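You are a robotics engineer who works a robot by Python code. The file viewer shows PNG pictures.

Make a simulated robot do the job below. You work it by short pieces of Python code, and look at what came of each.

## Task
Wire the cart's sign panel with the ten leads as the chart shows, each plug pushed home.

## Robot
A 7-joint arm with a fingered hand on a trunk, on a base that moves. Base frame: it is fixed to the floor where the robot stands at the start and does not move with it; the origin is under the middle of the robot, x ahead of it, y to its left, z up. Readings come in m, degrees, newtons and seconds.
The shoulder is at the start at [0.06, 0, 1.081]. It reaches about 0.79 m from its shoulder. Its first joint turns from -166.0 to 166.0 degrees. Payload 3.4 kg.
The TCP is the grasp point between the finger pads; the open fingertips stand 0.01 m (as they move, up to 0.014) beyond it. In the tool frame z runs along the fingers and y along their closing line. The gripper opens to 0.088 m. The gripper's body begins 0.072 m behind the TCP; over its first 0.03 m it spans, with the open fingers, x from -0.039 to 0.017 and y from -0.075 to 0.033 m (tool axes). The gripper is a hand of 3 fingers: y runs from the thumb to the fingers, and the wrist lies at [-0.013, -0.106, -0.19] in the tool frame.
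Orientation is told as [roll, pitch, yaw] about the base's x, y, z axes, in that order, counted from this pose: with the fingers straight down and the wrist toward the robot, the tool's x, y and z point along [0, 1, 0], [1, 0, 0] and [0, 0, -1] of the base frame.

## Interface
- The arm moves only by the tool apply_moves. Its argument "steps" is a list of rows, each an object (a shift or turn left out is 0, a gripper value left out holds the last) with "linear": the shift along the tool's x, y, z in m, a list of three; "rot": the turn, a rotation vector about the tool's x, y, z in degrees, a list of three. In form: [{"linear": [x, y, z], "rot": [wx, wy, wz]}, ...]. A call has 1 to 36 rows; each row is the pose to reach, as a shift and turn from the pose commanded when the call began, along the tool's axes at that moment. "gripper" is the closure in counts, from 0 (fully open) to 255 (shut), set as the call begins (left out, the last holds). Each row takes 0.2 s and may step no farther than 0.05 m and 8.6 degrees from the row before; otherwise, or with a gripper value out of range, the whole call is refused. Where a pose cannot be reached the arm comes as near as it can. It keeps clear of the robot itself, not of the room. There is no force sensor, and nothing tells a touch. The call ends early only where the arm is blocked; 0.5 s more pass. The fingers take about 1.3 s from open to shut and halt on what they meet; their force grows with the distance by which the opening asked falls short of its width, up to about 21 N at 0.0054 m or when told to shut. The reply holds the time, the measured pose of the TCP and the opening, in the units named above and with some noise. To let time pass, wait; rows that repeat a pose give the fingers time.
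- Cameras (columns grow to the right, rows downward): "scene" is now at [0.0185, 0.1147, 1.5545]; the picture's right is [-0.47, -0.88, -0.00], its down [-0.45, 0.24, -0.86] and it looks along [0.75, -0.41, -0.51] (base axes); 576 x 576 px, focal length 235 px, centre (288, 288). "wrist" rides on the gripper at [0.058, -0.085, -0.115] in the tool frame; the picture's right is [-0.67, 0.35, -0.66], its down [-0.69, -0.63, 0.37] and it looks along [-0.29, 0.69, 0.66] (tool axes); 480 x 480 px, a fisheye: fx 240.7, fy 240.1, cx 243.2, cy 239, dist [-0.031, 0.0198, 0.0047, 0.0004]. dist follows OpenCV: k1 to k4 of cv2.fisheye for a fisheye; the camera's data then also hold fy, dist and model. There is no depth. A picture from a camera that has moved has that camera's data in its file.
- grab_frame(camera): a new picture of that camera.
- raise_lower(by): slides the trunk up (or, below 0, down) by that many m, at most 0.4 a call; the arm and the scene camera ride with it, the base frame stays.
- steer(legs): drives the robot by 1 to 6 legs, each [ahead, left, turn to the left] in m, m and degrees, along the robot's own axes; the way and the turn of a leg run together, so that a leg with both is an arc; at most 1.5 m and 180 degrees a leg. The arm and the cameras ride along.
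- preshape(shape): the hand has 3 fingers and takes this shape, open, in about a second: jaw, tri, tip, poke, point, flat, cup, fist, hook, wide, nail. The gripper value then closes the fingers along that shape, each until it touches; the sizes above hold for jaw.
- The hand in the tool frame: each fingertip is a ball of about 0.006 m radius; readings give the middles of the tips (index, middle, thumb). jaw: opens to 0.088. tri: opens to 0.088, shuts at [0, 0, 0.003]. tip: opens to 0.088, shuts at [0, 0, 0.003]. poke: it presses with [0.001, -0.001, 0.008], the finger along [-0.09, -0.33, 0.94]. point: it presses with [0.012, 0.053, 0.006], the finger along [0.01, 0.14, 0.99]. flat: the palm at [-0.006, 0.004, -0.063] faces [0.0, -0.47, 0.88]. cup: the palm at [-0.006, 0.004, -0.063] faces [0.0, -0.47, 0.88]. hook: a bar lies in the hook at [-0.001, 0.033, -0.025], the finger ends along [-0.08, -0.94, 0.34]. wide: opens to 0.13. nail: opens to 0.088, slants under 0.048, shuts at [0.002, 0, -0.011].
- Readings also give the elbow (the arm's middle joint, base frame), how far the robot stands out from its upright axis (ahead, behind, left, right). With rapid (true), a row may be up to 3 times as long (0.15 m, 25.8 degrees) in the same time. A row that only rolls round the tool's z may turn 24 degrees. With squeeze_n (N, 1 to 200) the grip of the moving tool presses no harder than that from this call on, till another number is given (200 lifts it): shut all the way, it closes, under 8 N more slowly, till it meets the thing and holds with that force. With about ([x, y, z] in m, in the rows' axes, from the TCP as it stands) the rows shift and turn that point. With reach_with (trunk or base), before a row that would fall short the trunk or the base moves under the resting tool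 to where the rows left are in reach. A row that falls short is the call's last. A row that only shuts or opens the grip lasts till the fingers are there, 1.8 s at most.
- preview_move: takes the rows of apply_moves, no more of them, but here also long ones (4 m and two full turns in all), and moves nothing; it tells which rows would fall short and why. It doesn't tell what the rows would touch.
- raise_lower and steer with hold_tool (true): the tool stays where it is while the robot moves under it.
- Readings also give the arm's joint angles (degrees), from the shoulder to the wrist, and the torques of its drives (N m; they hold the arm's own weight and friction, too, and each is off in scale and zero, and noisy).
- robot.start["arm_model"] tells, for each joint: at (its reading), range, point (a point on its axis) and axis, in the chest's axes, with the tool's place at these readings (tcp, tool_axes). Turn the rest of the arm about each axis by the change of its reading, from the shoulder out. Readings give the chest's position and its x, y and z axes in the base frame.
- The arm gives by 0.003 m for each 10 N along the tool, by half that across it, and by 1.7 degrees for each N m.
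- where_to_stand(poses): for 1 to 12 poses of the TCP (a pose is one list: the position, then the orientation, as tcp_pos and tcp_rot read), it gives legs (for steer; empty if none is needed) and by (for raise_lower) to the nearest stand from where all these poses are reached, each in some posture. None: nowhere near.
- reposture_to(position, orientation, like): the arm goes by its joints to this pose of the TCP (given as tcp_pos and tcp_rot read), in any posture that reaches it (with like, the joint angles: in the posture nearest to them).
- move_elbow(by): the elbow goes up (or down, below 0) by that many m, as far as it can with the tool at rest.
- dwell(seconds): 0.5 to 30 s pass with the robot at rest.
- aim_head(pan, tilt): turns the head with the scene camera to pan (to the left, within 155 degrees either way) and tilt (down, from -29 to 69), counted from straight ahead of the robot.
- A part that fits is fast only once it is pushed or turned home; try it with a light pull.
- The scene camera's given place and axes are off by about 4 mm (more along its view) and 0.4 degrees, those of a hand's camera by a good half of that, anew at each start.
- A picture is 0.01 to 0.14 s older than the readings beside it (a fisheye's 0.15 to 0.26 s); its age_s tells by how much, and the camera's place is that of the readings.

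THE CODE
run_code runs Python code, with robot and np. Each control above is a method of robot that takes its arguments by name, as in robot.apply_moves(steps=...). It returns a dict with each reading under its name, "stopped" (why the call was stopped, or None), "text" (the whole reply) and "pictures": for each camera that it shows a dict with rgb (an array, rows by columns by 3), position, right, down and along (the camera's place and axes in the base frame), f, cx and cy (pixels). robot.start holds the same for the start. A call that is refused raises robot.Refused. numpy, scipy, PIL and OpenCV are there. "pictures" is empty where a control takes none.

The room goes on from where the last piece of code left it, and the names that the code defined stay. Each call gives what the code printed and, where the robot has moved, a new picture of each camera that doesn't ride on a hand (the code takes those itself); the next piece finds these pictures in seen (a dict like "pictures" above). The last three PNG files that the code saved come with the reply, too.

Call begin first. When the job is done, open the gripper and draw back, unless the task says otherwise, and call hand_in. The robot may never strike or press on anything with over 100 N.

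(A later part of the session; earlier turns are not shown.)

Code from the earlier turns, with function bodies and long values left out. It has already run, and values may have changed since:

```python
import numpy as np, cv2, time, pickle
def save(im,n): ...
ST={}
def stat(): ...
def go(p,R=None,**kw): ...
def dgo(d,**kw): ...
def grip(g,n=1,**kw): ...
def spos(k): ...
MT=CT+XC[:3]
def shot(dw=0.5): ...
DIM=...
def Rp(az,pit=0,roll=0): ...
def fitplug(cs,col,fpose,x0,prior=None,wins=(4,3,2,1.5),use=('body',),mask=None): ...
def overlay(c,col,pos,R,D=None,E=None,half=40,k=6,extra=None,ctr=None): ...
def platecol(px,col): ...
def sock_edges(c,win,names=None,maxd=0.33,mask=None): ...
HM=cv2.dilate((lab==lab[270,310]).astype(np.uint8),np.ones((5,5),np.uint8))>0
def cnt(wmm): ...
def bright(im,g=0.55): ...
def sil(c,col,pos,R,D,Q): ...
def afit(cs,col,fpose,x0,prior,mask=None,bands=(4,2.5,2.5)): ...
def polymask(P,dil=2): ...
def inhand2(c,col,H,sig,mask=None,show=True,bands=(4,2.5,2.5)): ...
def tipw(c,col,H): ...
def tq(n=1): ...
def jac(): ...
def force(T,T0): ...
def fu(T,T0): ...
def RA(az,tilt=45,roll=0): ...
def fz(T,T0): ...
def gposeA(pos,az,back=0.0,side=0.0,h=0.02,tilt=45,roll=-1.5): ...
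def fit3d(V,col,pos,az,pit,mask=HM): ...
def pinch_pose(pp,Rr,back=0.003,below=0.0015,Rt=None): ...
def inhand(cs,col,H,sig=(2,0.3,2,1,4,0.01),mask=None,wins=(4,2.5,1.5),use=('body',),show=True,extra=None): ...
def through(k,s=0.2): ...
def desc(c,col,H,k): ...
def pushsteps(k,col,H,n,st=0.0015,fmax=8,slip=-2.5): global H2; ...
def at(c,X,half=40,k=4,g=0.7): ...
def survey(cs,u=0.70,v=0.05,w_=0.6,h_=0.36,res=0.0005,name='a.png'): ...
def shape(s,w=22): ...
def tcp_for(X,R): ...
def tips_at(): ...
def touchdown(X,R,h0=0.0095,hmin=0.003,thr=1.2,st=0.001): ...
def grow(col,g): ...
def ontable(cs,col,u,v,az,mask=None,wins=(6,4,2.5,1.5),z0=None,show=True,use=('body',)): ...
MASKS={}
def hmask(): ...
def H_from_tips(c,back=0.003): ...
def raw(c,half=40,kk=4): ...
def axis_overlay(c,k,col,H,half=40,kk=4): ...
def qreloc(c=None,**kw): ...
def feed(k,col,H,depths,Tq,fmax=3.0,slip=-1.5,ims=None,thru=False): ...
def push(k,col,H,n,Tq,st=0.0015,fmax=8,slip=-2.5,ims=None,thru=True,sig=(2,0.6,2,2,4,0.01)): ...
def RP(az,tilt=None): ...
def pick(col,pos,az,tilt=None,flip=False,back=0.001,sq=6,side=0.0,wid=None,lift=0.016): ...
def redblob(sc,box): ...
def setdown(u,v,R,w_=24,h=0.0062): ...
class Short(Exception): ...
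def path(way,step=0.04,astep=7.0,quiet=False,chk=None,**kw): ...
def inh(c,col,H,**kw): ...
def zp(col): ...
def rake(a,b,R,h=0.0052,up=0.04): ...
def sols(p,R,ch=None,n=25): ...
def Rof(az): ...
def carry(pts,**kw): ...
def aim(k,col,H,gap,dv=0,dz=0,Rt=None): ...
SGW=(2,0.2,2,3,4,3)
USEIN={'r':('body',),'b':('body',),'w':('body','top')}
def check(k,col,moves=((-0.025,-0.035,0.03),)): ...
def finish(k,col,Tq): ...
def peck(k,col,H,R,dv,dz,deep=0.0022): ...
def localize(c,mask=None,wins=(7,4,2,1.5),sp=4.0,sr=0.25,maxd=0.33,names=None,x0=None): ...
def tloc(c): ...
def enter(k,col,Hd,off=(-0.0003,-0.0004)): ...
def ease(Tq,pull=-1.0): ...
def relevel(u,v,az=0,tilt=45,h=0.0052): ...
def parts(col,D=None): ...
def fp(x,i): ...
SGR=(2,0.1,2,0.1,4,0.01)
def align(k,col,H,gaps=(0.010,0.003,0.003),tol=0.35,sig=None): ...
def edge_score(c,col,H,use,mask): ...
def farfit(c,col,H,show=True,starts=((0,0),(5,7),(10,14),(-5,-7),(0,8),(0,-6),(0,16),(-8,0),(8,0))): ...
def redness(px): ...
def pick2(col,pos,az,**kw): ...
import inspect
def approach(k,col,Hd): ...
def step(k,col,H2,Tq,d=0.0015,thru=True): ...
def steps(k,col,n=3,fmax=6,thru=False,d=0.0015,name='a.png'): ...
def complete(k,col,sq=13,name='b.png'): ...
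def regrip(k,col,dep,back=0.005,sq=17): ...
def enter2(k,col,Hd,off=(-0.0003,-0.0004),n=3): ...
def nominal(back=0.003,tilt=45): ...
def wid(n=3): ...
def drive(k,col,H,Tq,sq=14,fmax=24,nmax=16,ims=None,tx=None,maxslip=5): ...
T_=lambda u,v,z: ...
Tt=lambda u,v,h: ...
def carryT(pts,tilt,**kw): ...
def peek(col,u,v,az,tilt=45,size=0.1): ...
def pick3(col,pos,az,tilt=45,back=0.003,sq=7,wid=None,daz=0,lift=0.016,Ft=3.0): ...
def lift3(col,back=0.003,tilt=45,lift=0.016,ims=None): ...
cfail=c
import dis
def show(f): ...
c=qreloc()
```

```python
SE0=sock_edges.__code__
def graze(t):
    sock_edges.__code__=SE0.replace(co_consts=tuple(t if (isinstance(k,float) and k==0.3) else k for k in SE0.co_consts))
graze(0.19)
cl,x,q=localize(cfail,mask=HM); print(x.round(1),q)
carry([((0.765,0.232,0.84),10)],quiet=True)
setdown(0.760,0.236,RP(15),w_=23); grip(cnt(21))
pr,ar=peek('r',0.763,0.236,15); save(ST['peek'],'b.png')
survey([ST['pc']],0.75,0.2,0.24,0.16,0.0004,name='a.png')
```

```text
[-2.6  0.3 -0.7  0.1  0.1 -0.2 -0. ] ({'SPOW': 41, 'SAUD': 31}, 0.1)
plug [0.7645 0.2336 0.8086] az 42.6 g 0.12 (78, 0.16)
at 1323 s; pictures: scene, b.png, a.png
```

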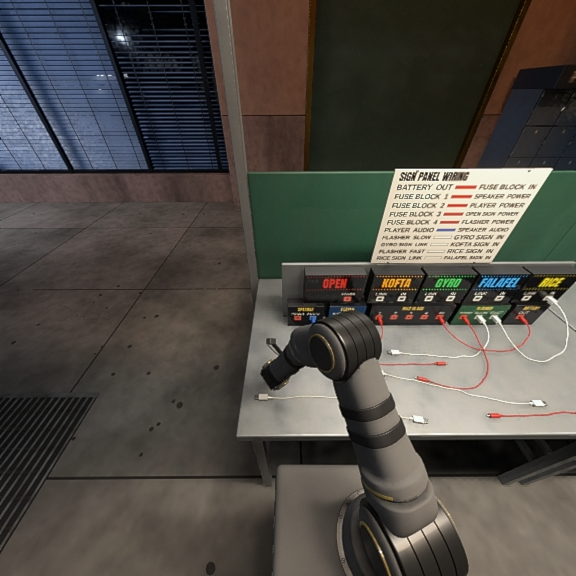

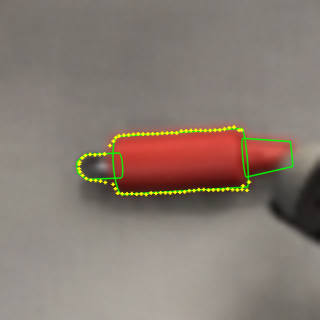

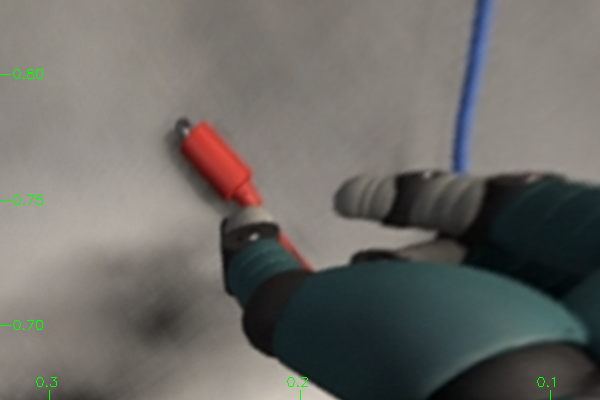

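```python
Hd=pick3('r',pr,ar); stat()
```

```text
plug [0.764  0.2328 0.8086] az 42.5 g 0.09 (51, 0.14)
plug [0.7646 0.2334 0.8086] az 42.9 g 0.01 (70, 0.17)
down [(5.8, 2.7)]
w 0.0073 0.0052 [[0.0004, 0.0085, 0.0043], [0.0007, -0.0128, 0.0027]]
far [ 0.  -0.3  1.5] [(5783, -3.1, -7.7), (5778, -3.3, -7.8), (5762, -3.2, -8.0), (5752, -3.3, -8.1)] (70, 0.11)
t 1334.7 p [0.7596 0.2273 0.8247] err mm [-1.4397 -2.1312 -0.4561] aerr [ 0.  -0.   0.2] w 0.0052 q [-11.2, 46.9, 8.5, 115.6, 31.3, -43.4, 40.4]
at 1335 s; pictures: scene, a.png
```

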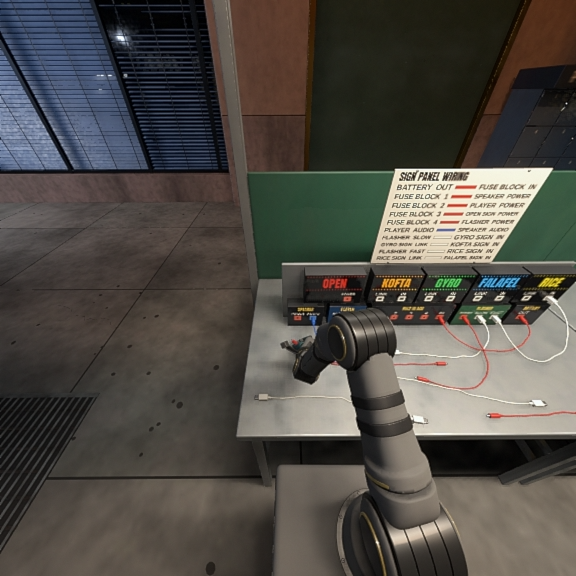

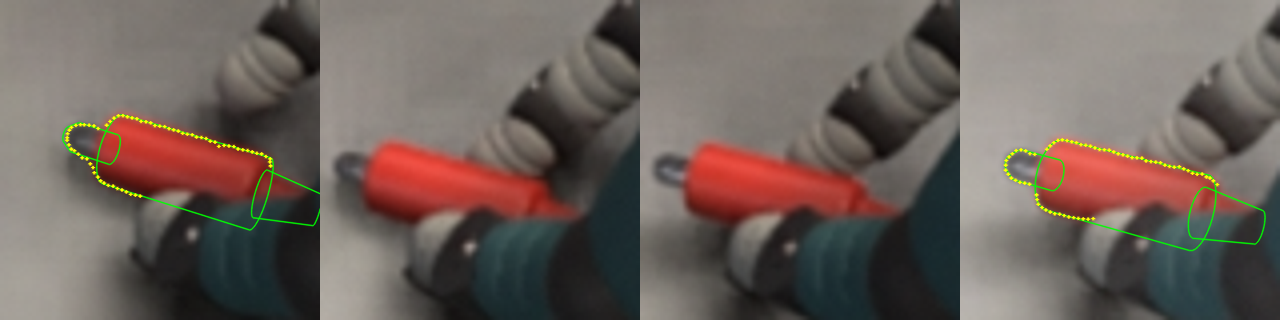

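```python
def fit0(c,col,H0,sig=(3,0.6,1.0,1.2,8,0.01),sg=2.0):
    H=inh(c,col,H0,sig=sig,sg=sg,wins=(6,3.5,2,1.2),show=True); print('fit0',ST['x'][:5].round(1),ST['q']); return H
Hn=nominal(); H1=fit0(ST['pd'],'r',Hn); im=ST['ov']
carry([((0.765,0.226,0.845),20),((0.783,0.222,0.8525),0)],quiet=True)
c=qreloc(wins=(10,6,4,2,1.5)); print(c['r']['fingertips'][::2])
H2=fit0(c,'r',Hn); print(desc(c,'r',H2,'SPOW')); im2=ST['ov']
H3=farfit(c,'r',Hn); print(desc(c,'r',H3,'SPOW'))
save(np.hstack([im,im2,ST['ov']]),'a.png')
```

```text
inhand [ 0.44 -1.29  0.1  -1.74 -6.11  0.   -0.08] (71, 0.1)
fit0 [ 0.4 -1.3  0.1 -1.7 -6.1] (71, 0.1)
[[0.0004, 0.0085, 0.0043], [0.0007, -0.0121, 0.0031]]
inhand [ 0.01 -0.02  0.53  0.48  4.78 -0.   -0.09] (73, 0.14)
fit0 [ 0.  -0.   0.5  0.5  4.8] (73, 0.14)
tip [-54.78   1.24   3.49] az 0.4 pit 4.8
far [-0.4  0.5  1.2] [(7661, 1.6, 6.6), (7586, 1.5, 6.4), (7519, 1.5, 6.4), (7475, 1.2, 6.1)] (77, 0.15)
tip [-55.29   2.17   4.9 ] az 1.5 pit 6.6
at 1338 s; pictures: scene, a.png
```

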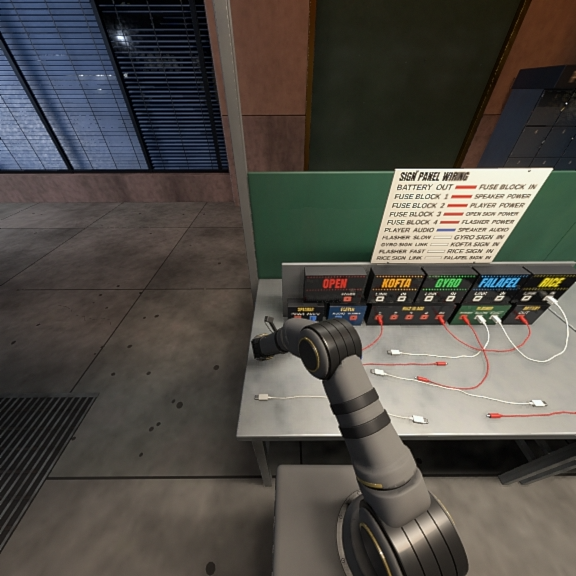

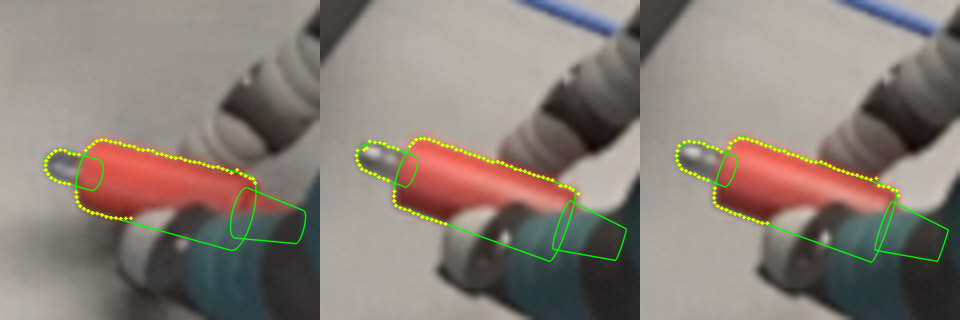

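```python
def enter3(k,col,H,off=(-0.0003,-0.0004),n=3):
    p,R=aim(k,col,H,0.030)
    if (p+R@MT)[0]+0.030+DIM[col]['pl']+0.003>0.847: raise Exception('plug pitched too far up in the hand')
    go(p,R,step=0.01,astep=4,quiet=True)
    c,H=align(k,col,H,sig=SGW if col=='w' else SGR); R=ST['cR'].copy()
    ims=[np.vstack([raw(c),axis_overlay(c,k,col,H)])]
    F,cl,H2,Tq=peck(k,col,H,R,*off); ims.append(np.vstack([raw(cl),axis_overlay(cl,k,col,H2)]))
    d1=(tipw(cl,col,H2)-spos(k))[0]*1000
    ST['tx']=None; ST['E']=dict(H=H,H2=H2,R=R,Tq=Tq,d1=d1)
    ds=[d1]
    if F<3.6:
        ds+=steps(k,col,n=n,name=None,fmax=5.5); ims.append(ST['sim'][:,-320:])
    save(np.hstack(ims),'a.png'); return np.round(ds,1)
print(enter3('SPOW','r',H2))
```

```text
align 0.01 tip [-9.71 -0.35  1.33] az -0.1 pit 0.9 [ 0.1  0.  -0.1 -0.   0.8  0. ] (56, 0.14)
align 0.003 tip [-2.76 -0.75 -0.79] az -0.2 pit 1.5 [ 0.1  0.  -0.1 -0.   1.3  0. ] (57, 0.18)
align 0.003 tip [-2.63  0.58 -0.77] az 0.3 pit 0.9 [ 0.   0.  -0.  -0.   1.3  0. ] (56, 0.18)
peck -0.3 -0.4 F 2.2 [ 2.4  0.1 -0.2] tip [1.08 0.12 1.02] az 0.3 pit 3.1 [-0.7 -0.   0.   0.   2.2] w 0.0051
step F 3.5 tip [ 2.11 -0.42 -0.04] az 0.2 pit -1.4 slip -1.1 give [-0.5 -0.1  1.2] 0.0073
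step F 4.0 tip [ 2.8  -0.27 -0.14] az 0.3 pit -1.1 slip -1.5 give [-0.9  0.   1.2] 0.0072
step F 5.3 tip [ 3.08 -0.03  0.31] az 0.3 pit -0.9 slip -1.6 give [-2.   0.3  1.6] 0.0073
[1.1 2.1 2.8 3.1]
at 1349 s; pictures: scene, a.png
```

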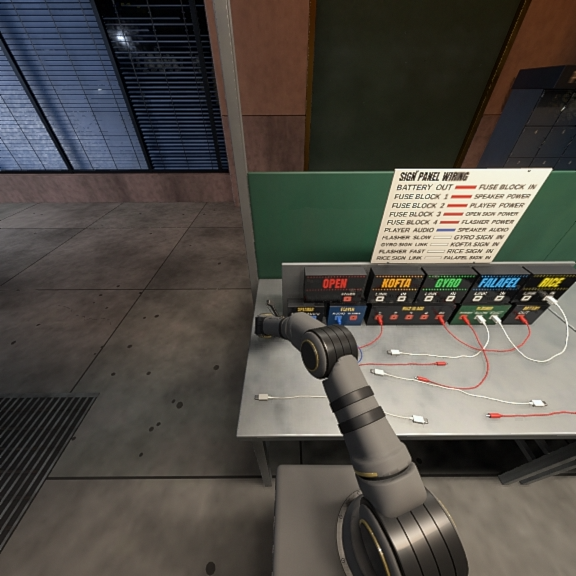

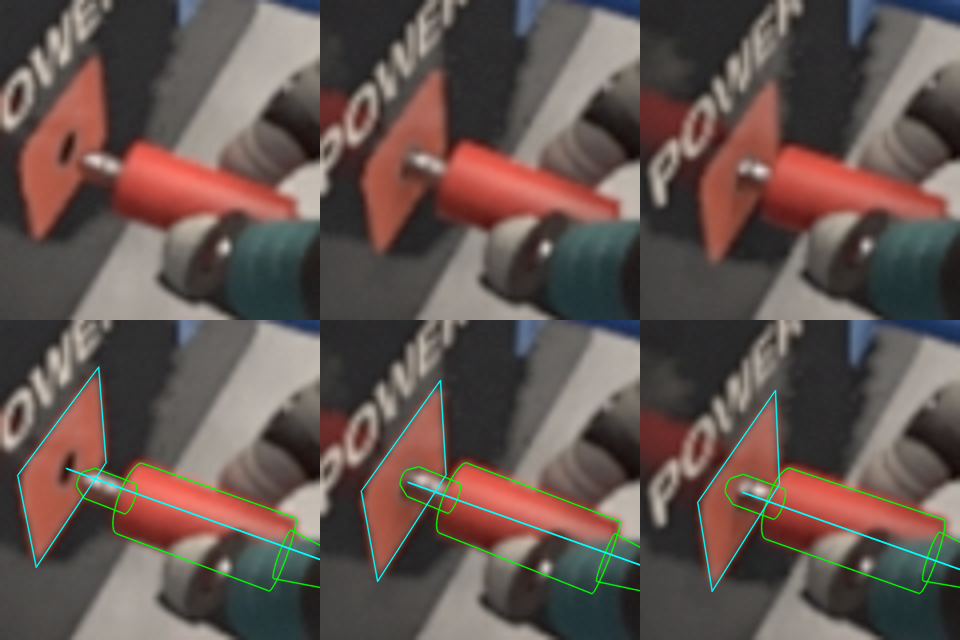

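```python
graze(0.15)
complete('SPOW','r',sq=12.5)
graze(0.3)
```

```text
drive start F 4.3 tip [ 3.53 -0.1   0.34] az 0.2 pit 6.0 w 0.0073 0.0046
depth,F,slip,give,w [(5.0, 4.2, -1.4, 0.3, 4.1)] tip [4.99 0.02 4.02] az 0.7 pit 7.3
NOT DONE
at 1352 s; pictures: scene, b.png
```

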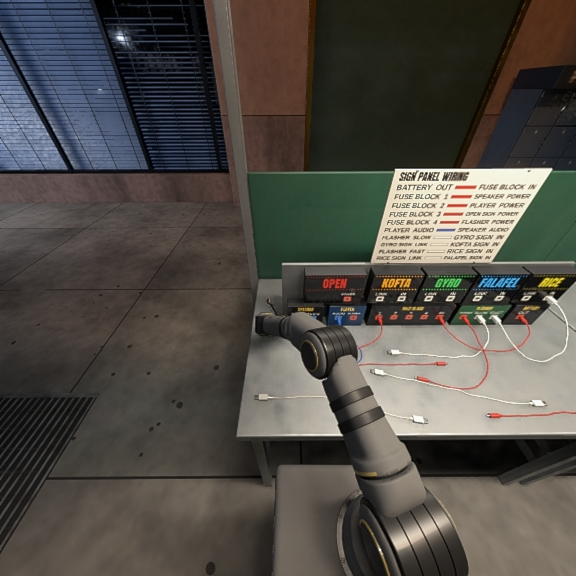

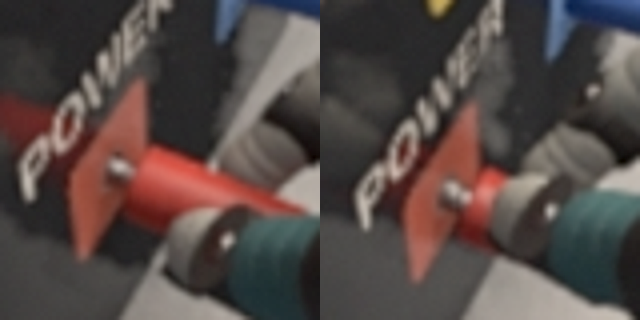

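```python
graze(0.15)
c0=shot(); stat(); print(c0['r']['fingertips'])
grip(cnt(21)); c=shot(); stat()
save(np.hstack([raw(c0,60,3),raw(c,60,3)]),'a.png')
```

```text
t 1353.0 p [0.8419 0.2188 0.8557] err mm [-2.5164 -0.7065  2.7992] aerr [-0.5 -0.8  0.3] w 0.0049 q [-18.5, 64.3, 14.9, 67.2, 99.6, -65.3, -4.5]
[[0.0016, 0.0037, 0.0019], [-0.0067, -0.0028, -0.0446], [0.0022, -0.0076, 0.0008]]
t 1354.6 p [0.8425 0.2197 0.8532] err mm [-1.967   0.129   0.2992] aerr [-0.5 -0.5  0.3] w 0.0225 q [-18.5, 64.7, 14.9, 67.0, 99.7, -65.3, -4.6]
at 1355 s; pictures: scene, a.png
```

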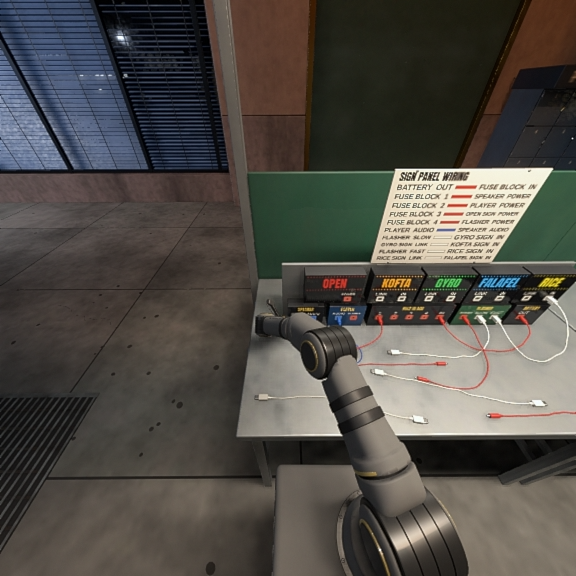

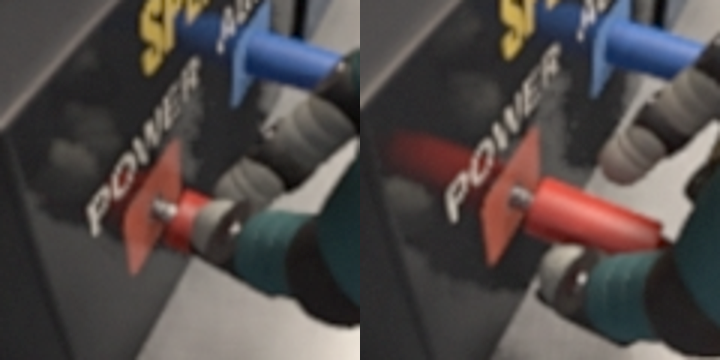

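```python
def sockfit(k,col,c,dep):
    S=spos(k); pl=DIM[col]['pl']
    fp=lambda x,i:(S+np.array([0.001,0,0])+Rp(x[1],x[2])[:,0]*((x[0]-1)/1000-pl-0.014),Rp(x[1],x[2]),grow(col,x[3]))
    x,Es,q=fitplug([c],col,fp,np.array([dep,0,0,0.]),prior=lambda y:np.array([0.1*(y[0]-dep),0.8*y[1],0.15*y[2],y[3]/0.1]),wins=(5,3,2),mask=MASKS[('tip','open')],use=USEIN[col])
    ST['ov']=overlay(dict(c,rgb=bright(c['rgb'],0.7)),col,*fp(x,0),E=Es[0],k=4)
    print('sockfit depth %.1f az %.1f pit %.1f'%tuple(x[:3]),q); return fp(x,0)[0],fp(x,0)[1],x
R=RP(0,45); S=spos('SPOW')
go(tcp_for(S+[-0.045,0,0.004],R),R,quiet=True,step=0.008,astep=3); c=qreloc(); print(ST['lx'].round(1),ST['lq'])
P_,R_,x=sockfit('SPOW','r',c,3.5); print(P_-S); save(np.hstack([raw(c),ST['ov']]),'a.png')
```

```text
[-0.1  0.2  1.1 -0.   0.1  0.  -0. ] ({'SPOW': 38, 'SAUD': 36, 'PAUD': 34, 'OPOW': 44}, 0.14)
sockfit depth 3.6 az -0.1 pit 1.4 (66, 0.2)
[-0.0199  0.     -0.0005]
at 1356 s; pictures: scene, a.png
```

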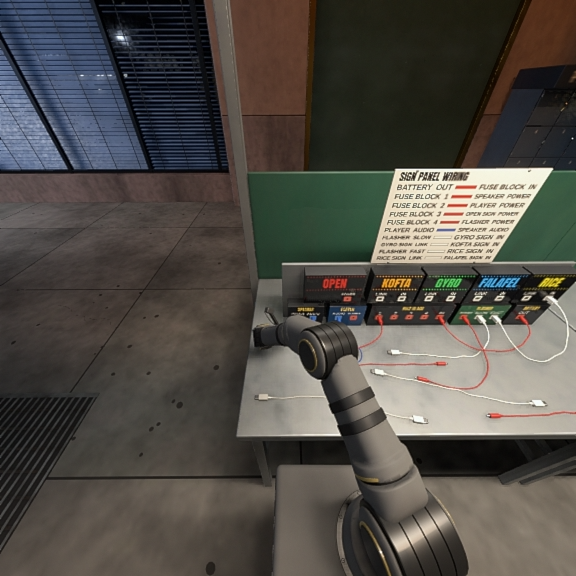

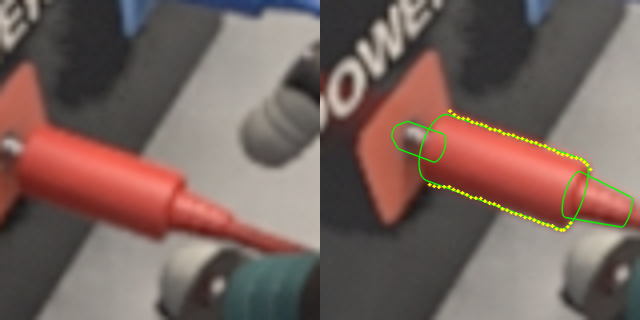

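```python
def shoulder(k,col,P_,R_,dep,sq=6,fmax=19,nmax=12,name='b.png',low=0.0007):
    R=RP(0,45); X=P_-R_[:,0]*0.0205-[0,0,low]; pl=DIM[col]['pl']*1000
    go(tcp_for(X,R),R,quiet=True,step=0.005); qreloc(); go(tcp_for(X,R),R,quiet=True); Tq=tq(2)
    grip(255,squeeze_n=sq,n=2); ST['tx']=None; c=shot(); cl=tloc(c); print(cl['r']['fingertips'][::2],cl['r']['gripper_width'],force(tq(),Tq).round(1))
    ims=[raw(cl,45,3)]; L=[]; done=False; ST['onplate']=(col=='r'); S=spos(k)
    def dfit(cl,dep):
        fp=lambda x,i:(S+np.array([0.001,0,0])+Rp(x[1],x[2])[:,0]*((x[0]-1)/1000-pl/1000-0.014),Rp(x[1],x[2]),grow(col,x[3]))
        x,Es,q=fitplug([cl],col,fp,np.array([dep,0,0,0.]),prior=lambda y:np.array([0.1*(y[0]-dep),0.8*y[1],0.3*y[2],y[3]/0.1]),wins=(6,3,2),mask=MASKS[('tip','shut')],use=USEIN[col]); return x
    for i in range(nmax):
        dgo([0.002,0,0],quiet=True); F=fu(tq(),Tq); c=shot(); cl=tloc(c); x=dfit(cl,dep+0.5); dep=x[0]
        L.append((round(float(dep),1),round(float(F),1),round(float(x[2]),1),round(c['r']['gripper_width']*1000,1))); ims.append(raw(cl,45,3))
        if len(L)>1 and min(L[-1][0],L[-2][0])>pl-1.2 and F>12: done=True; break
        if F>fmax or (i>=2 and F<2.5) or abs(x[2])>9: break
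    print('depth,F,pit,w',L); ST['onplate']=False; ST['Tq']=Tq; ST['dep']=dep
    ims=(ims+[ims[0]*0]*10)[:10] if len(ims)<=10 else ims[:1]+ims[-9:]
    save(np.vstack([np.hstack(ims[:5]),np.hstack(ims[5:])]),name); return done
print(shoulder('SPOW','r',P_,R_,3.6))
```

```text
[[0.0009, 0.004, 0.0037], [-0.0003, -0.0091, 0.002]] 0.0 [ 0.3  1.5 -0.3]
depth,F,pit,w [(3.9, 4.0, 10.6, 0.0)]
False
at 1362 s; pictures: scene, b.png
```

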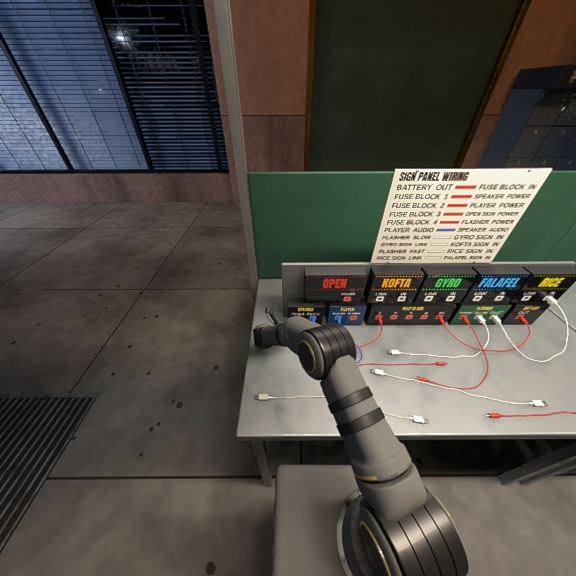

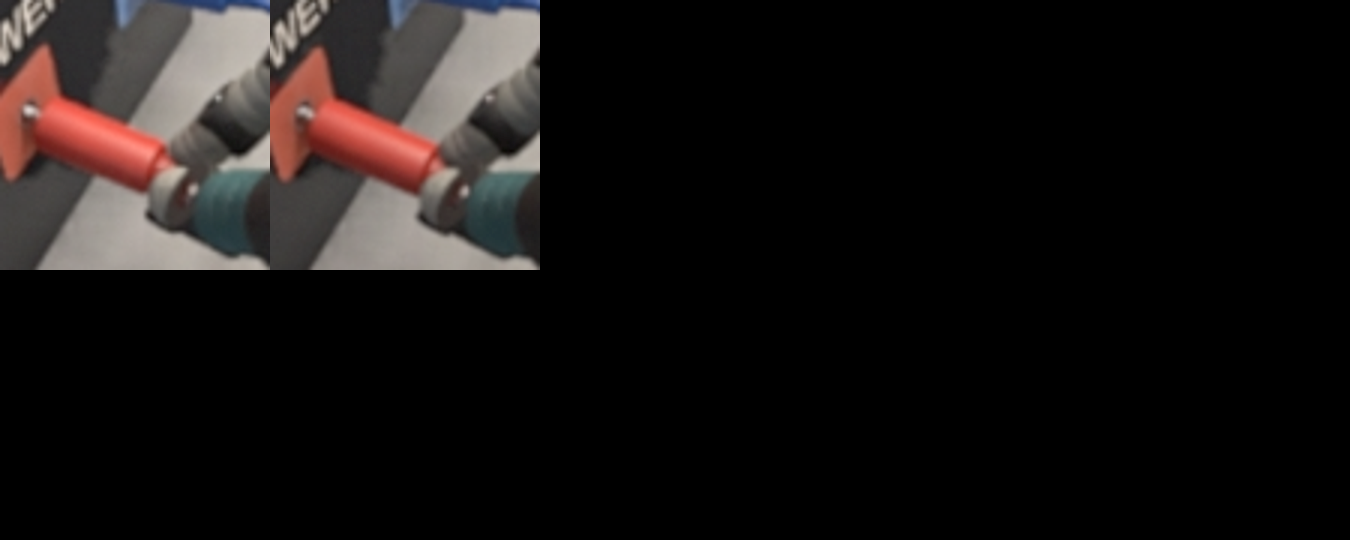

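```python
def dfit(k,col,cl,dep):
    S=spos(k); pl=DIM[col]['pl']
    fp=lambda x,i:(S+np.array([0.001,0,0])+Rp(x[1],x[2])[:,0]*((x[0]-1)/1000-pl-0.014),Rp(x[1],x[2]),grow(col,x[3]))
    x,Es,q=fitplug([cl],col,fp,np.array([dep,0,0,0.]),prior=lambda y:np.array([0.1*(y[0]-dep),0.5*y[1],0.5*y[2],y[3]/0.1]),wins=(6,3,2),mask=MASKS[('tip','shut')],use=USEIN[col]); return x
def shove(k,col,dep,Tq,fmax=19,nmax=10,name='b.png',ims=None):
    pl=DIM[col]['pl']*1000; ims=ims or []; L=[]; done=False; ST['onplate']=(col=='r')
    for i in range(nmax):
        dgo([0.002,0,0],quiet=True); F=fu(tq(),Tq); c=shot(); cl=tloc(c); x=dfit(k,col,cl,dep+0.5); dep=x[0]
        L.append((round(float(dep),1),round(float(F),1),round(float(x[1]),1),round(float(x[2]),1))); ims.append(raw(cl,45,3))
        if len(L)>1 and min(L[-1][0],L[-2][0])>pl-1.2 and F>12: done=True; break
        if F>fmax or (i>=2 and F<2.5) or np.hypot(x[1],x[2])>8: break
    print('depth,F,az,pit',L,c['r']['fingertips'][::2]); ST['onplate']=False; ST['dep']=dep
    ims=(ims+[ims[0]*0]*10)[:10] if len(ims)<=10 else ims[:1]+ims[-9:]
    save(np.vstack([np.hstack(ims[:5]),np.hstack(ims[5:])]) if ims[5].any() else np.hstack(ims[:5]),name); return done
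dgo([0,-0.0022,0.001],quiet=True); c=shot(); cl=tloc(c); print(dfit('SPOW','r',cl,3.9).round(1),force(tq(),ST['Tq']).round(1))
print(shove('SPOW','r',3.9,ST['Tq'],ims=[raw(cl,45,3)]))
```

```text
[ 4.2 -4.8  0.3  0.1] [3.6 0.1 0.6]
depth,F,az,pit [(2.1, 2.4, -5.8, 0.2), (4.4, 5.3, -1.4, 0.3), (4.5, 8.2, -1.8, 0.2), (4.5, 8.0, -2.3, 0.2), (4.4, 9.4, -3.0, 0.2), (3.8, 9.2, -3.6, 0.1), (3.7, 9.1, -3.8, 0.1), (4.3, 1.2, -0.1, 0.1)] [[0.0035, -0.0052, 0.0001], [-0.0035, -0.0037, 0.0011]]
False
at 1375 s; pictures: scene, b.png
```

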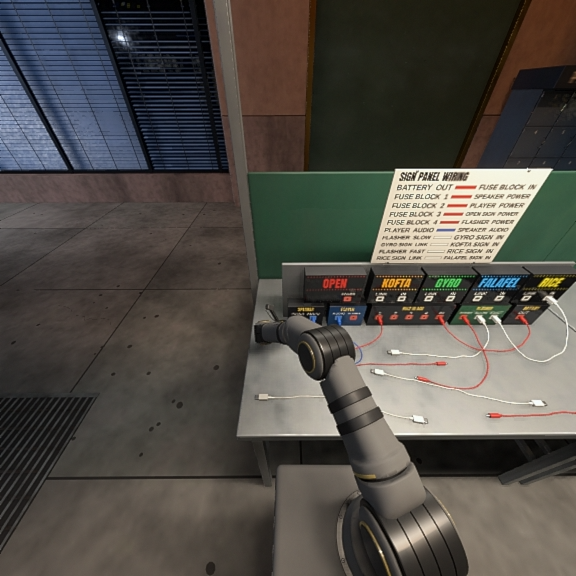

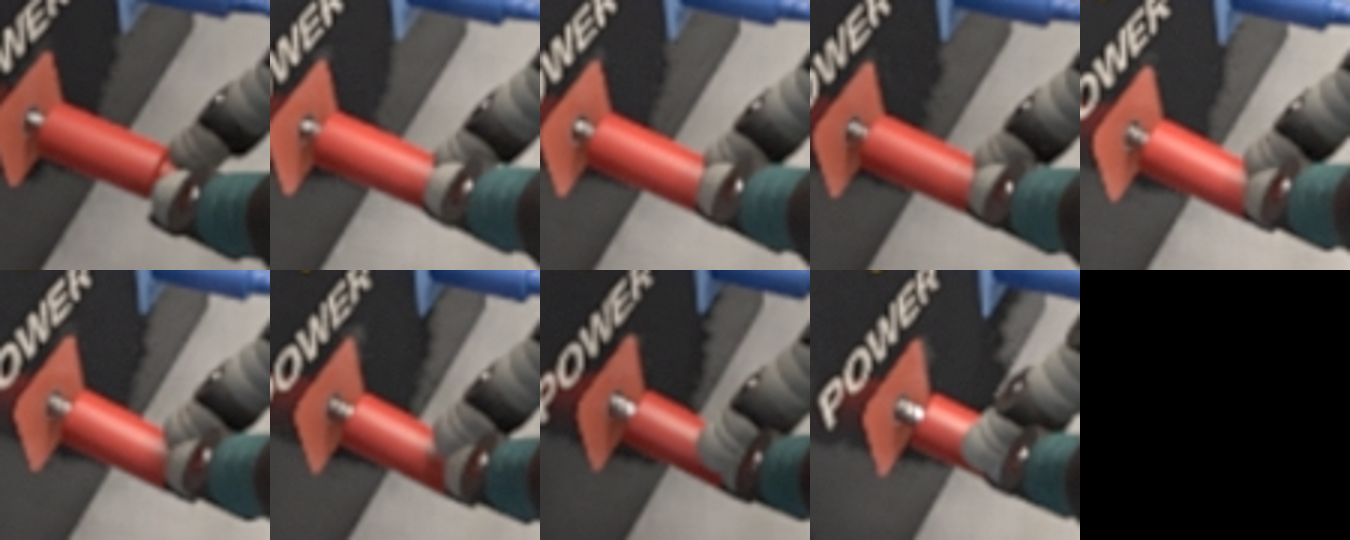

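```python
dgo([-0.002,0,0.005],quiet=True,step=0.003); grip(cnt(21))
R=RP(0,45); S=spos('SPOW')
go(tcp_for(S+[-0.045,0,0.008],R),R,quiet=True,step=0.008,astep=3); c=qreloc(); print(ST['lx'].round(1),ST['lq'])
P_,R_,x=sockfit('SPOW','r',c,3.0); print(P_-S); save(np.hstack([raw(c),ST['ov']]),'a.png')
```

```text
[-0.7  0.3 -0.1 -0.  -0.3  0.1 -0. ] ({'SPOW': 39, 'SAUD': 36, 'PAUD': 35, 'OPOW': 44}, 0.14)
sockfit depth 2.0 az -0.1 pit 1.6 (63, 0.2)
[-0.0215  0.     -0.0006]
at 1380 s; pictures: scene, a.png
```

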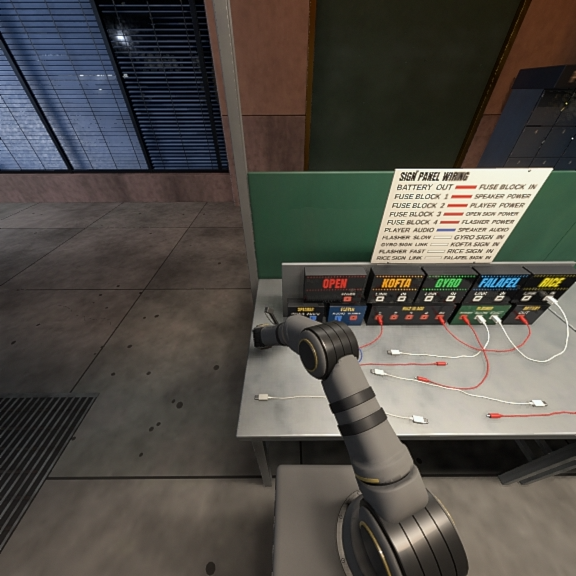

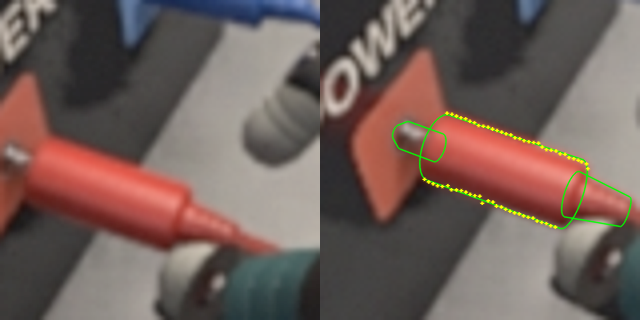

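```python
def regrip2(k,col,P_,R_,back=0.005,low=0.0008,sq=7):
    R=RP(0,45); X=P_-R_[:,0]*back-[0,0.0005,low]
    go(tcp_for(X,R),R,quiet=True,step=0.006,astep=4); qreloc(); go(tcp_for(X,R),R,quiet=True); c=qreloc(); go(tcp_for(X,R),R,quiet=True)
    Tq=tq(2); H=(R.T@(P_-ST['cp']),R.T@R_); ST['E']=dict(H=H,H2=H,Tq=Tq); ST['tx']=None
    grip(255,squeeze_n=sq,n=2); c=shot(); cl=tloc(c)
    H2=inh(cl,col,H,extra=through(k),sig=(2,1,2,2,4,2 if col=='w' else 0.01),use=USEIN[col],show=False); ST['E']['H2']=H2
    print('regrip',force(tq(),Tq).round(1),cl['r']['fingertips'][::2],cl['r']['gripper_width'],desc(cl,col,H2,k),ST['x'][:5].round(1))
    return np.hstack([raw(cl),axis_overlay(cl,k,col,H2)])
im=regrip2('SPOW','r',P_,R_); save(im,'a.png')
```

```text
regrip [ 0.2 -0.2 -0.3] [[-0.0006, 0.011, 0.0033], [-0.0001, -0.009, 0.0022]] 0.0099 tip [ 2.23 -0.3   0.09] az -0.6 pit 2.2 [ 1.   0.  -0.5 -0.6  0.7]
at 1386 s; pictures: scene, a.png
```

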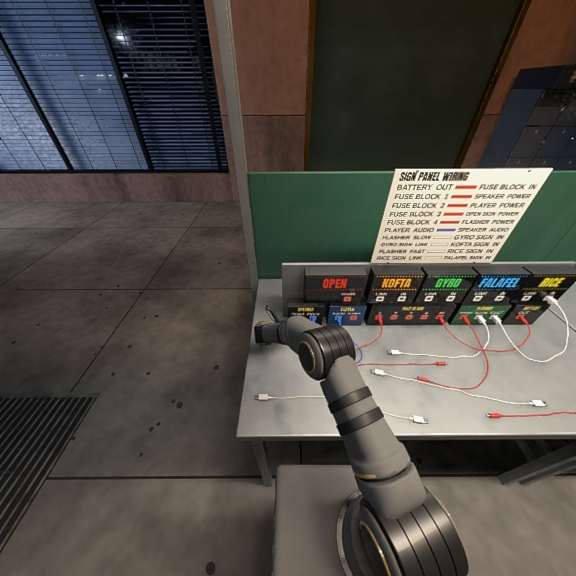

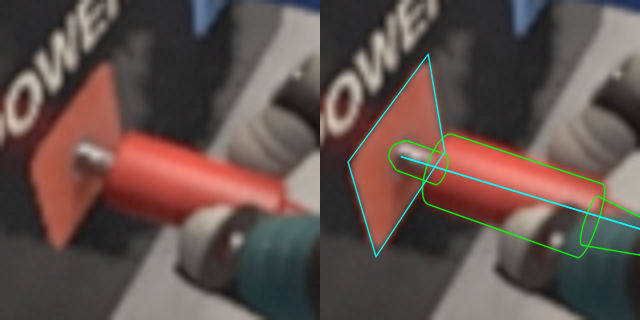

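```python
complete('SPOW','r',sq=13)
```

```text
drive start F 0.3 tip [ 0.79 -0.14  0.05] az -0.3 pit 4.6 w 0.0099 0.0093
depth,F,slip,give,w [(1.3, 3.3, -0.5, -2.0, 8.6), (2.6, 7.2, 1.0, -3.3, 8.7), (4.9, -0.8, 1.8, -0.8, 0.1)] tip [4.93 0.75 2.78] az 10.8 pit 34.9
NOT DONE
at 1392 s; pictures: scene, b.png
```

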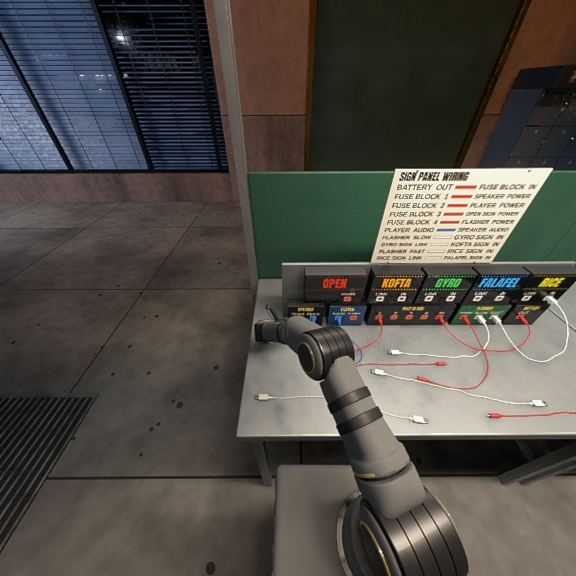

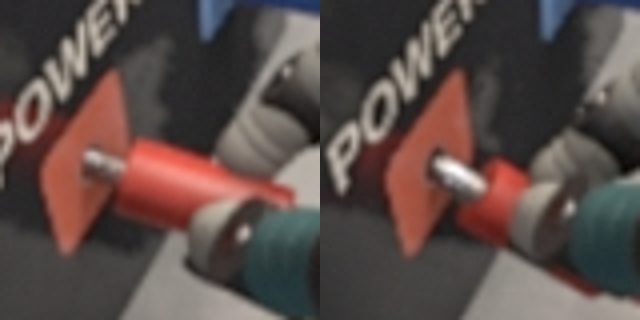

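```python
c=shot(); stat()
save(np.hstack([c['rgb'],np.vstack([raw(c),np.zeros((160,320,3),np.uint8)])]),'a.png')
```

```text
t 1392.5 p [0.8391 0.2206 0.8488] err mm [-3.1176 -0.4978 -2.4885] aerr [-0.8 -0.1  0.3] w 0.0001 q [-20.1, 64.3, 13.1, 70.7, 95.5, -64.4, 3.9]
at 1393 s; pictures: scene, a.png
```

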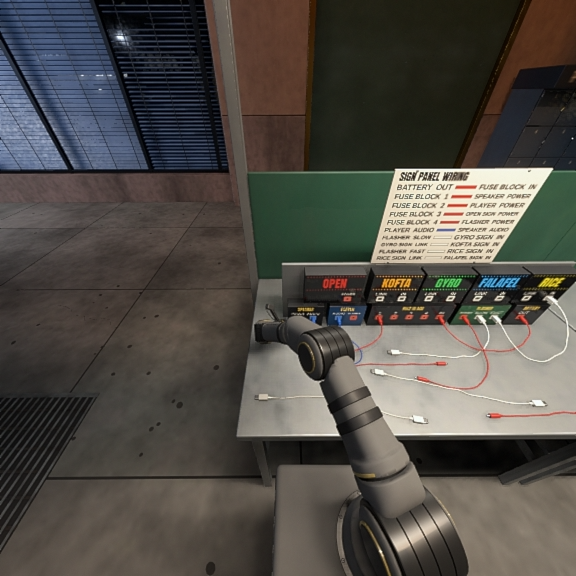

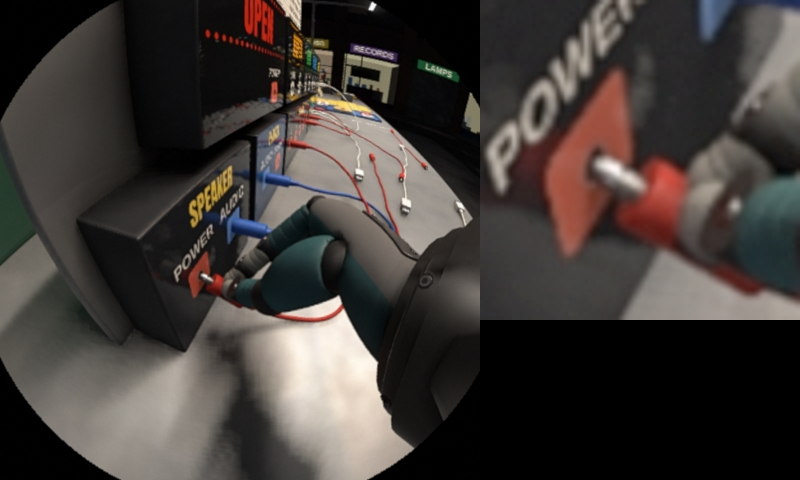

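```python
grip(cnt(23)); c=shot(); stat()
save(np.hstack([c['rgb'],np.vstack([raw(c),np.zeros((160,320,3),np.uint8)])]),'a.png')
```

```text
t 1394.1 p [0.8392 0.2206 0.8488] err mm [-3.0235 -0.464  -2.4885] aerr [-0.8 -0.1  0.3] w 0.022 q [-20.1, 64.3, 13.1, 70.7, 95.5, -64.4, 3.9]
at 1394 s; pictures: scene, a.png
```

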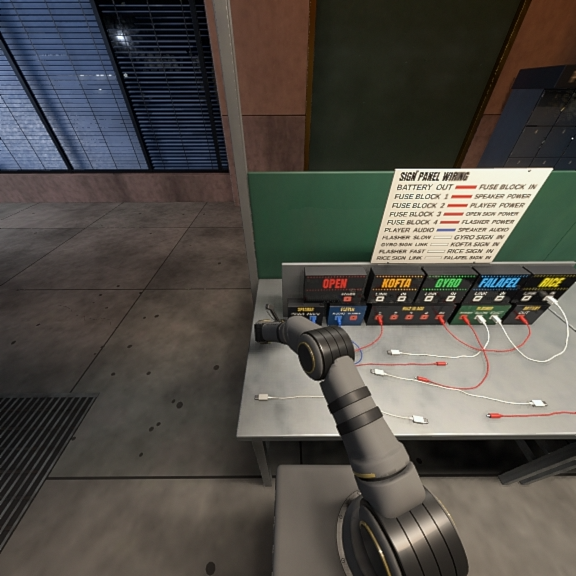

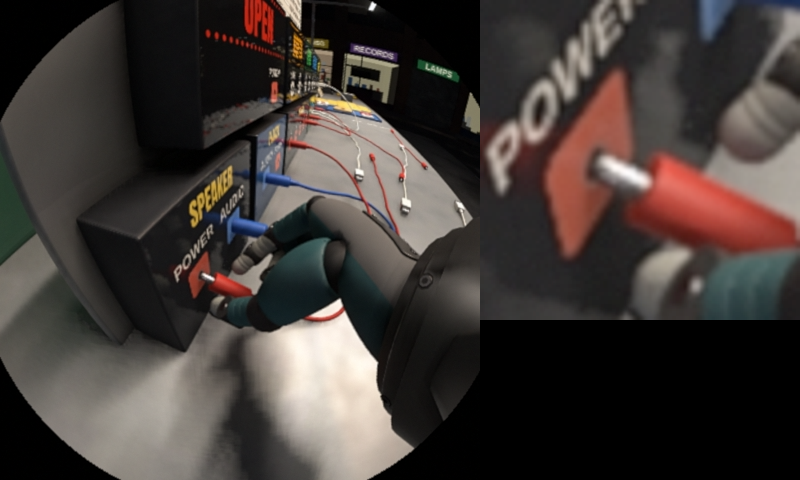

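```python
S=spos('SPOW')
def mouthfit(k,col,cs,x0):
    S=spos(k); pl=DIM[col]['pl']
    fp=lambda x,i:(S+np.array([x[0],x[4],x[5]])/1000-Rp(x[1],x[2])[:,0]*(pl+0.014),Rp(x[1],x[2]),grow(col,x[3]))
    x,Es,q=fitplug(cs,col,fp,np.array(x0,float),prior=lambda y:np.array([0.5*(y[0]-0.5),0.02*y[1],0.02*(y[2]-x0[2]),y[3]/0.1,y[4]*1.5,y[5]*1.5]),wins=(7,4,2),mask=MASKS[('tip','open')],use=USEIN[col])
    ST['ov']=np.hstack([overlay(dict(c,rgb=bright(c['rgb'],0.7)),col,*fp(x,0),E=E,k=4) for c,E in zip(cs,Es)])
    print('mouthfit',x.round(1),q); return fp(x,0)[0],fp(x,0)[1],x
R=RP(0,45)
go(tcp_for(S+[-0.04,0,0.012],R),R,quiet=True,step=0.008); c1=qreloc()
go(tcp_for(S+[-0.055,-0.04,0.035],R),R,quiet=True,step=0.015); c2=qreloc()
P_,R_,x=mouthfit('SPOW','r',[c1,c2],[0.5,10,25,0,0,0]); print(P_-S); save(ST['ov'],'a.png')
```

```text
mouthfit [-0.1 12.9 31.8  0.  -0.1  0.8] (121, 0.14)
[-0.0196 -0.0045 -0.0116]
at 1398 s; pictures: scene, a.png
```

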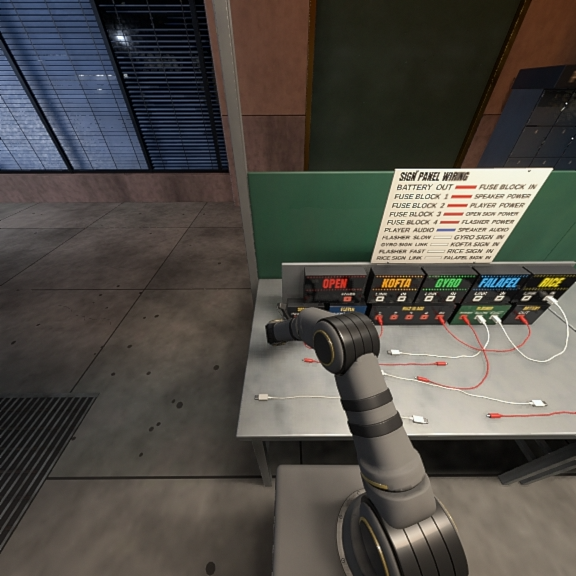

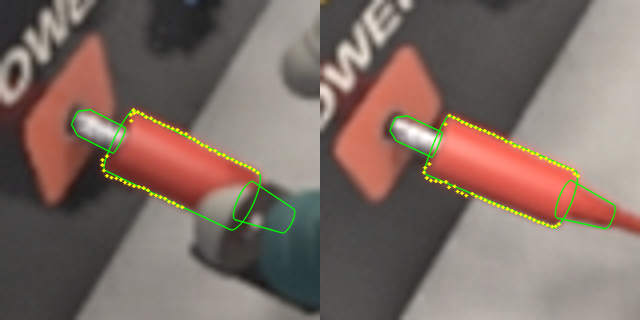

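```python
R=RP(7,48); X=P_-R_[:,0]*0.002-[0,0,0.0005]
go(tcp_for(X+[-0.012,0,0.02],R),R,quiet=True,step=0.015); qreloc(); go(tcp_for(X,R),R,quiet=True,step=0.006)
grip(255,squeeze_n=6,n=2); c=shot(); print(c['r']['gripper_width'])
dgo([-0.008,0,0],quiet=True,step=0.004); c2=shot(); print(c2['r']['gripper_width'])
R=RP(15,45)
go(tcp_for((0.79,0.228,0.838),R),R,quiet=True,step=0.012)
setdown(0.772,0.232,R,w_=23); grip(cnt(21))
pr,ar=peek('r',0.774,0.232,35); save(np.hstack([raw(c),raw(c2),ST['peek']]),'a.png')
```

```text
0.0097
0.0098
plug [0.7736 0.2317 0.8086] az 33.6 g 0.03 (73, 0.1)
at 1413 s; pictures: scene, a.png
```

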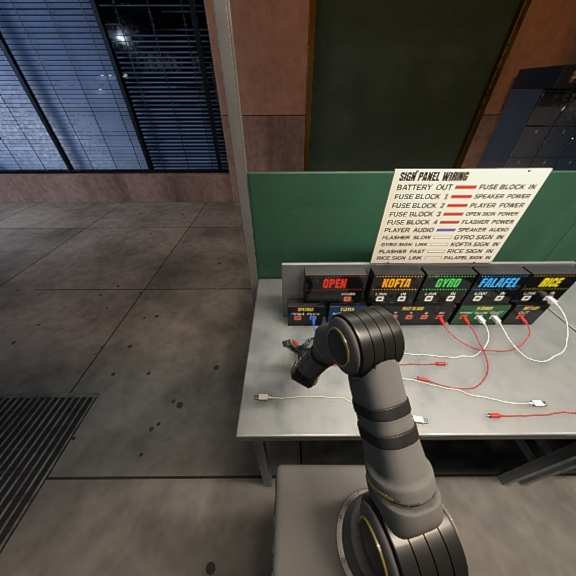

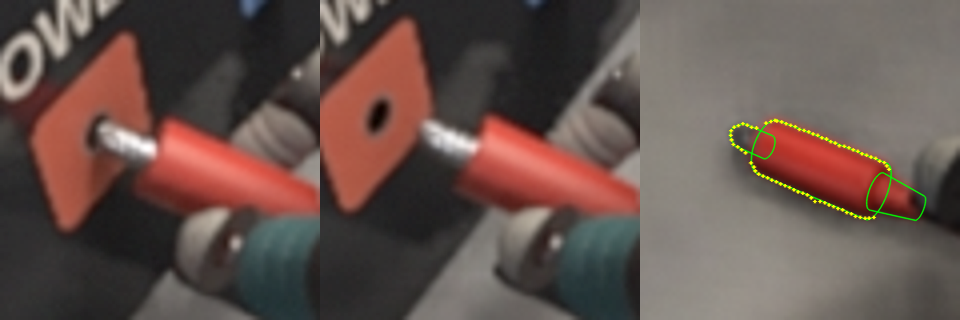

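```python
graze(0.19)
Hd=pick3('r',pr,ar,Ft=4.5); Hn=nominal()
carry([((0.775,0.226,0.845),15),((0.783,0.222,0.8525),0)],quiet=True)
c=qreloc(wins=(10,6,4,2,1.5)); print(c['r']['fingertips'][::2])
H2=fit0(c,'r',Hn); print(desc(c,'r',H2,'SPOW')); save(ST['ov'],'b.png')
print(enter3('SPOW','r',H2))
```

```text
plug [0.774  0.2318 0.8086] az 33.6 g -0.03 (49, 0.19)
plug [0.7742 0.2316 0.8086] az 33.6 g 0.01 (68, 0.13)
down [(5.8, 3.8)]
w 0.0073 0.0067 [[0.0009, 0.0092, 0.004], [0.0019, -0.0132, 0.0022]]
far [-1.   0.2 -0.9] [(5778, 2.8, -1.7), (5751, 3.0, -1.5), (5745, 3.3, -1.3), (4347, -8.6, -16.5)] (72, 0.13)
[[0.0009, 0.0092, 0.004], [0.0011, -0.0121, 0.0023]]
inhand [-1.37  0.96  0.1   4.61  2.32  0.   -0.1 ] (74, 0.13)
fit0 [-1.4  1.   0.1  4.6  2.3] (74, 0.13)
tip [-56.87   3.6    2.2 ] az 4.5 pit 2.4
align 0.01 tip [-8.24 -0.26  0.07] az -0.0 pit 0.3 [ 0.1  0.  -0.  -0.   0.3  0. ] (55, 0.17)
align 0.003 tip [-3.05 -0.25 -0.02] az -0.0 pit 0.7 [ 0.1  0.  -0.1 -0.   0.8  0. ] (55, 0.15)
peck -0.3 -0.4 F 1.5 [ 1.7 -0.3 -0.2] tip [0.7  0.14 0.92] az -0.1 pit 3.1 [-0.6  0.  -0.2  0.   2.3] w 0.0067
step F 2.7 tip [1.81 0.28 0.93] az -0.1 pit 4.6 slip -0.6 give [-1.3  0.6  0.4] 0.0076
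step F 4.2 tip [2.44 0.36 1.01] az -0.0 pit 4.0 slip -1.1 give [-1.7  0.7  0.4] 0.0077
step F 5.5 tip [3.3  0.71 1.54] az -0.0 pit 5.6 slip -1.0 give [-2.3  1.   0.1] 0.0075
[0.7 1.8 2.4 3.3]
at 1437 s; pictures: scene, b.png, a.png
```

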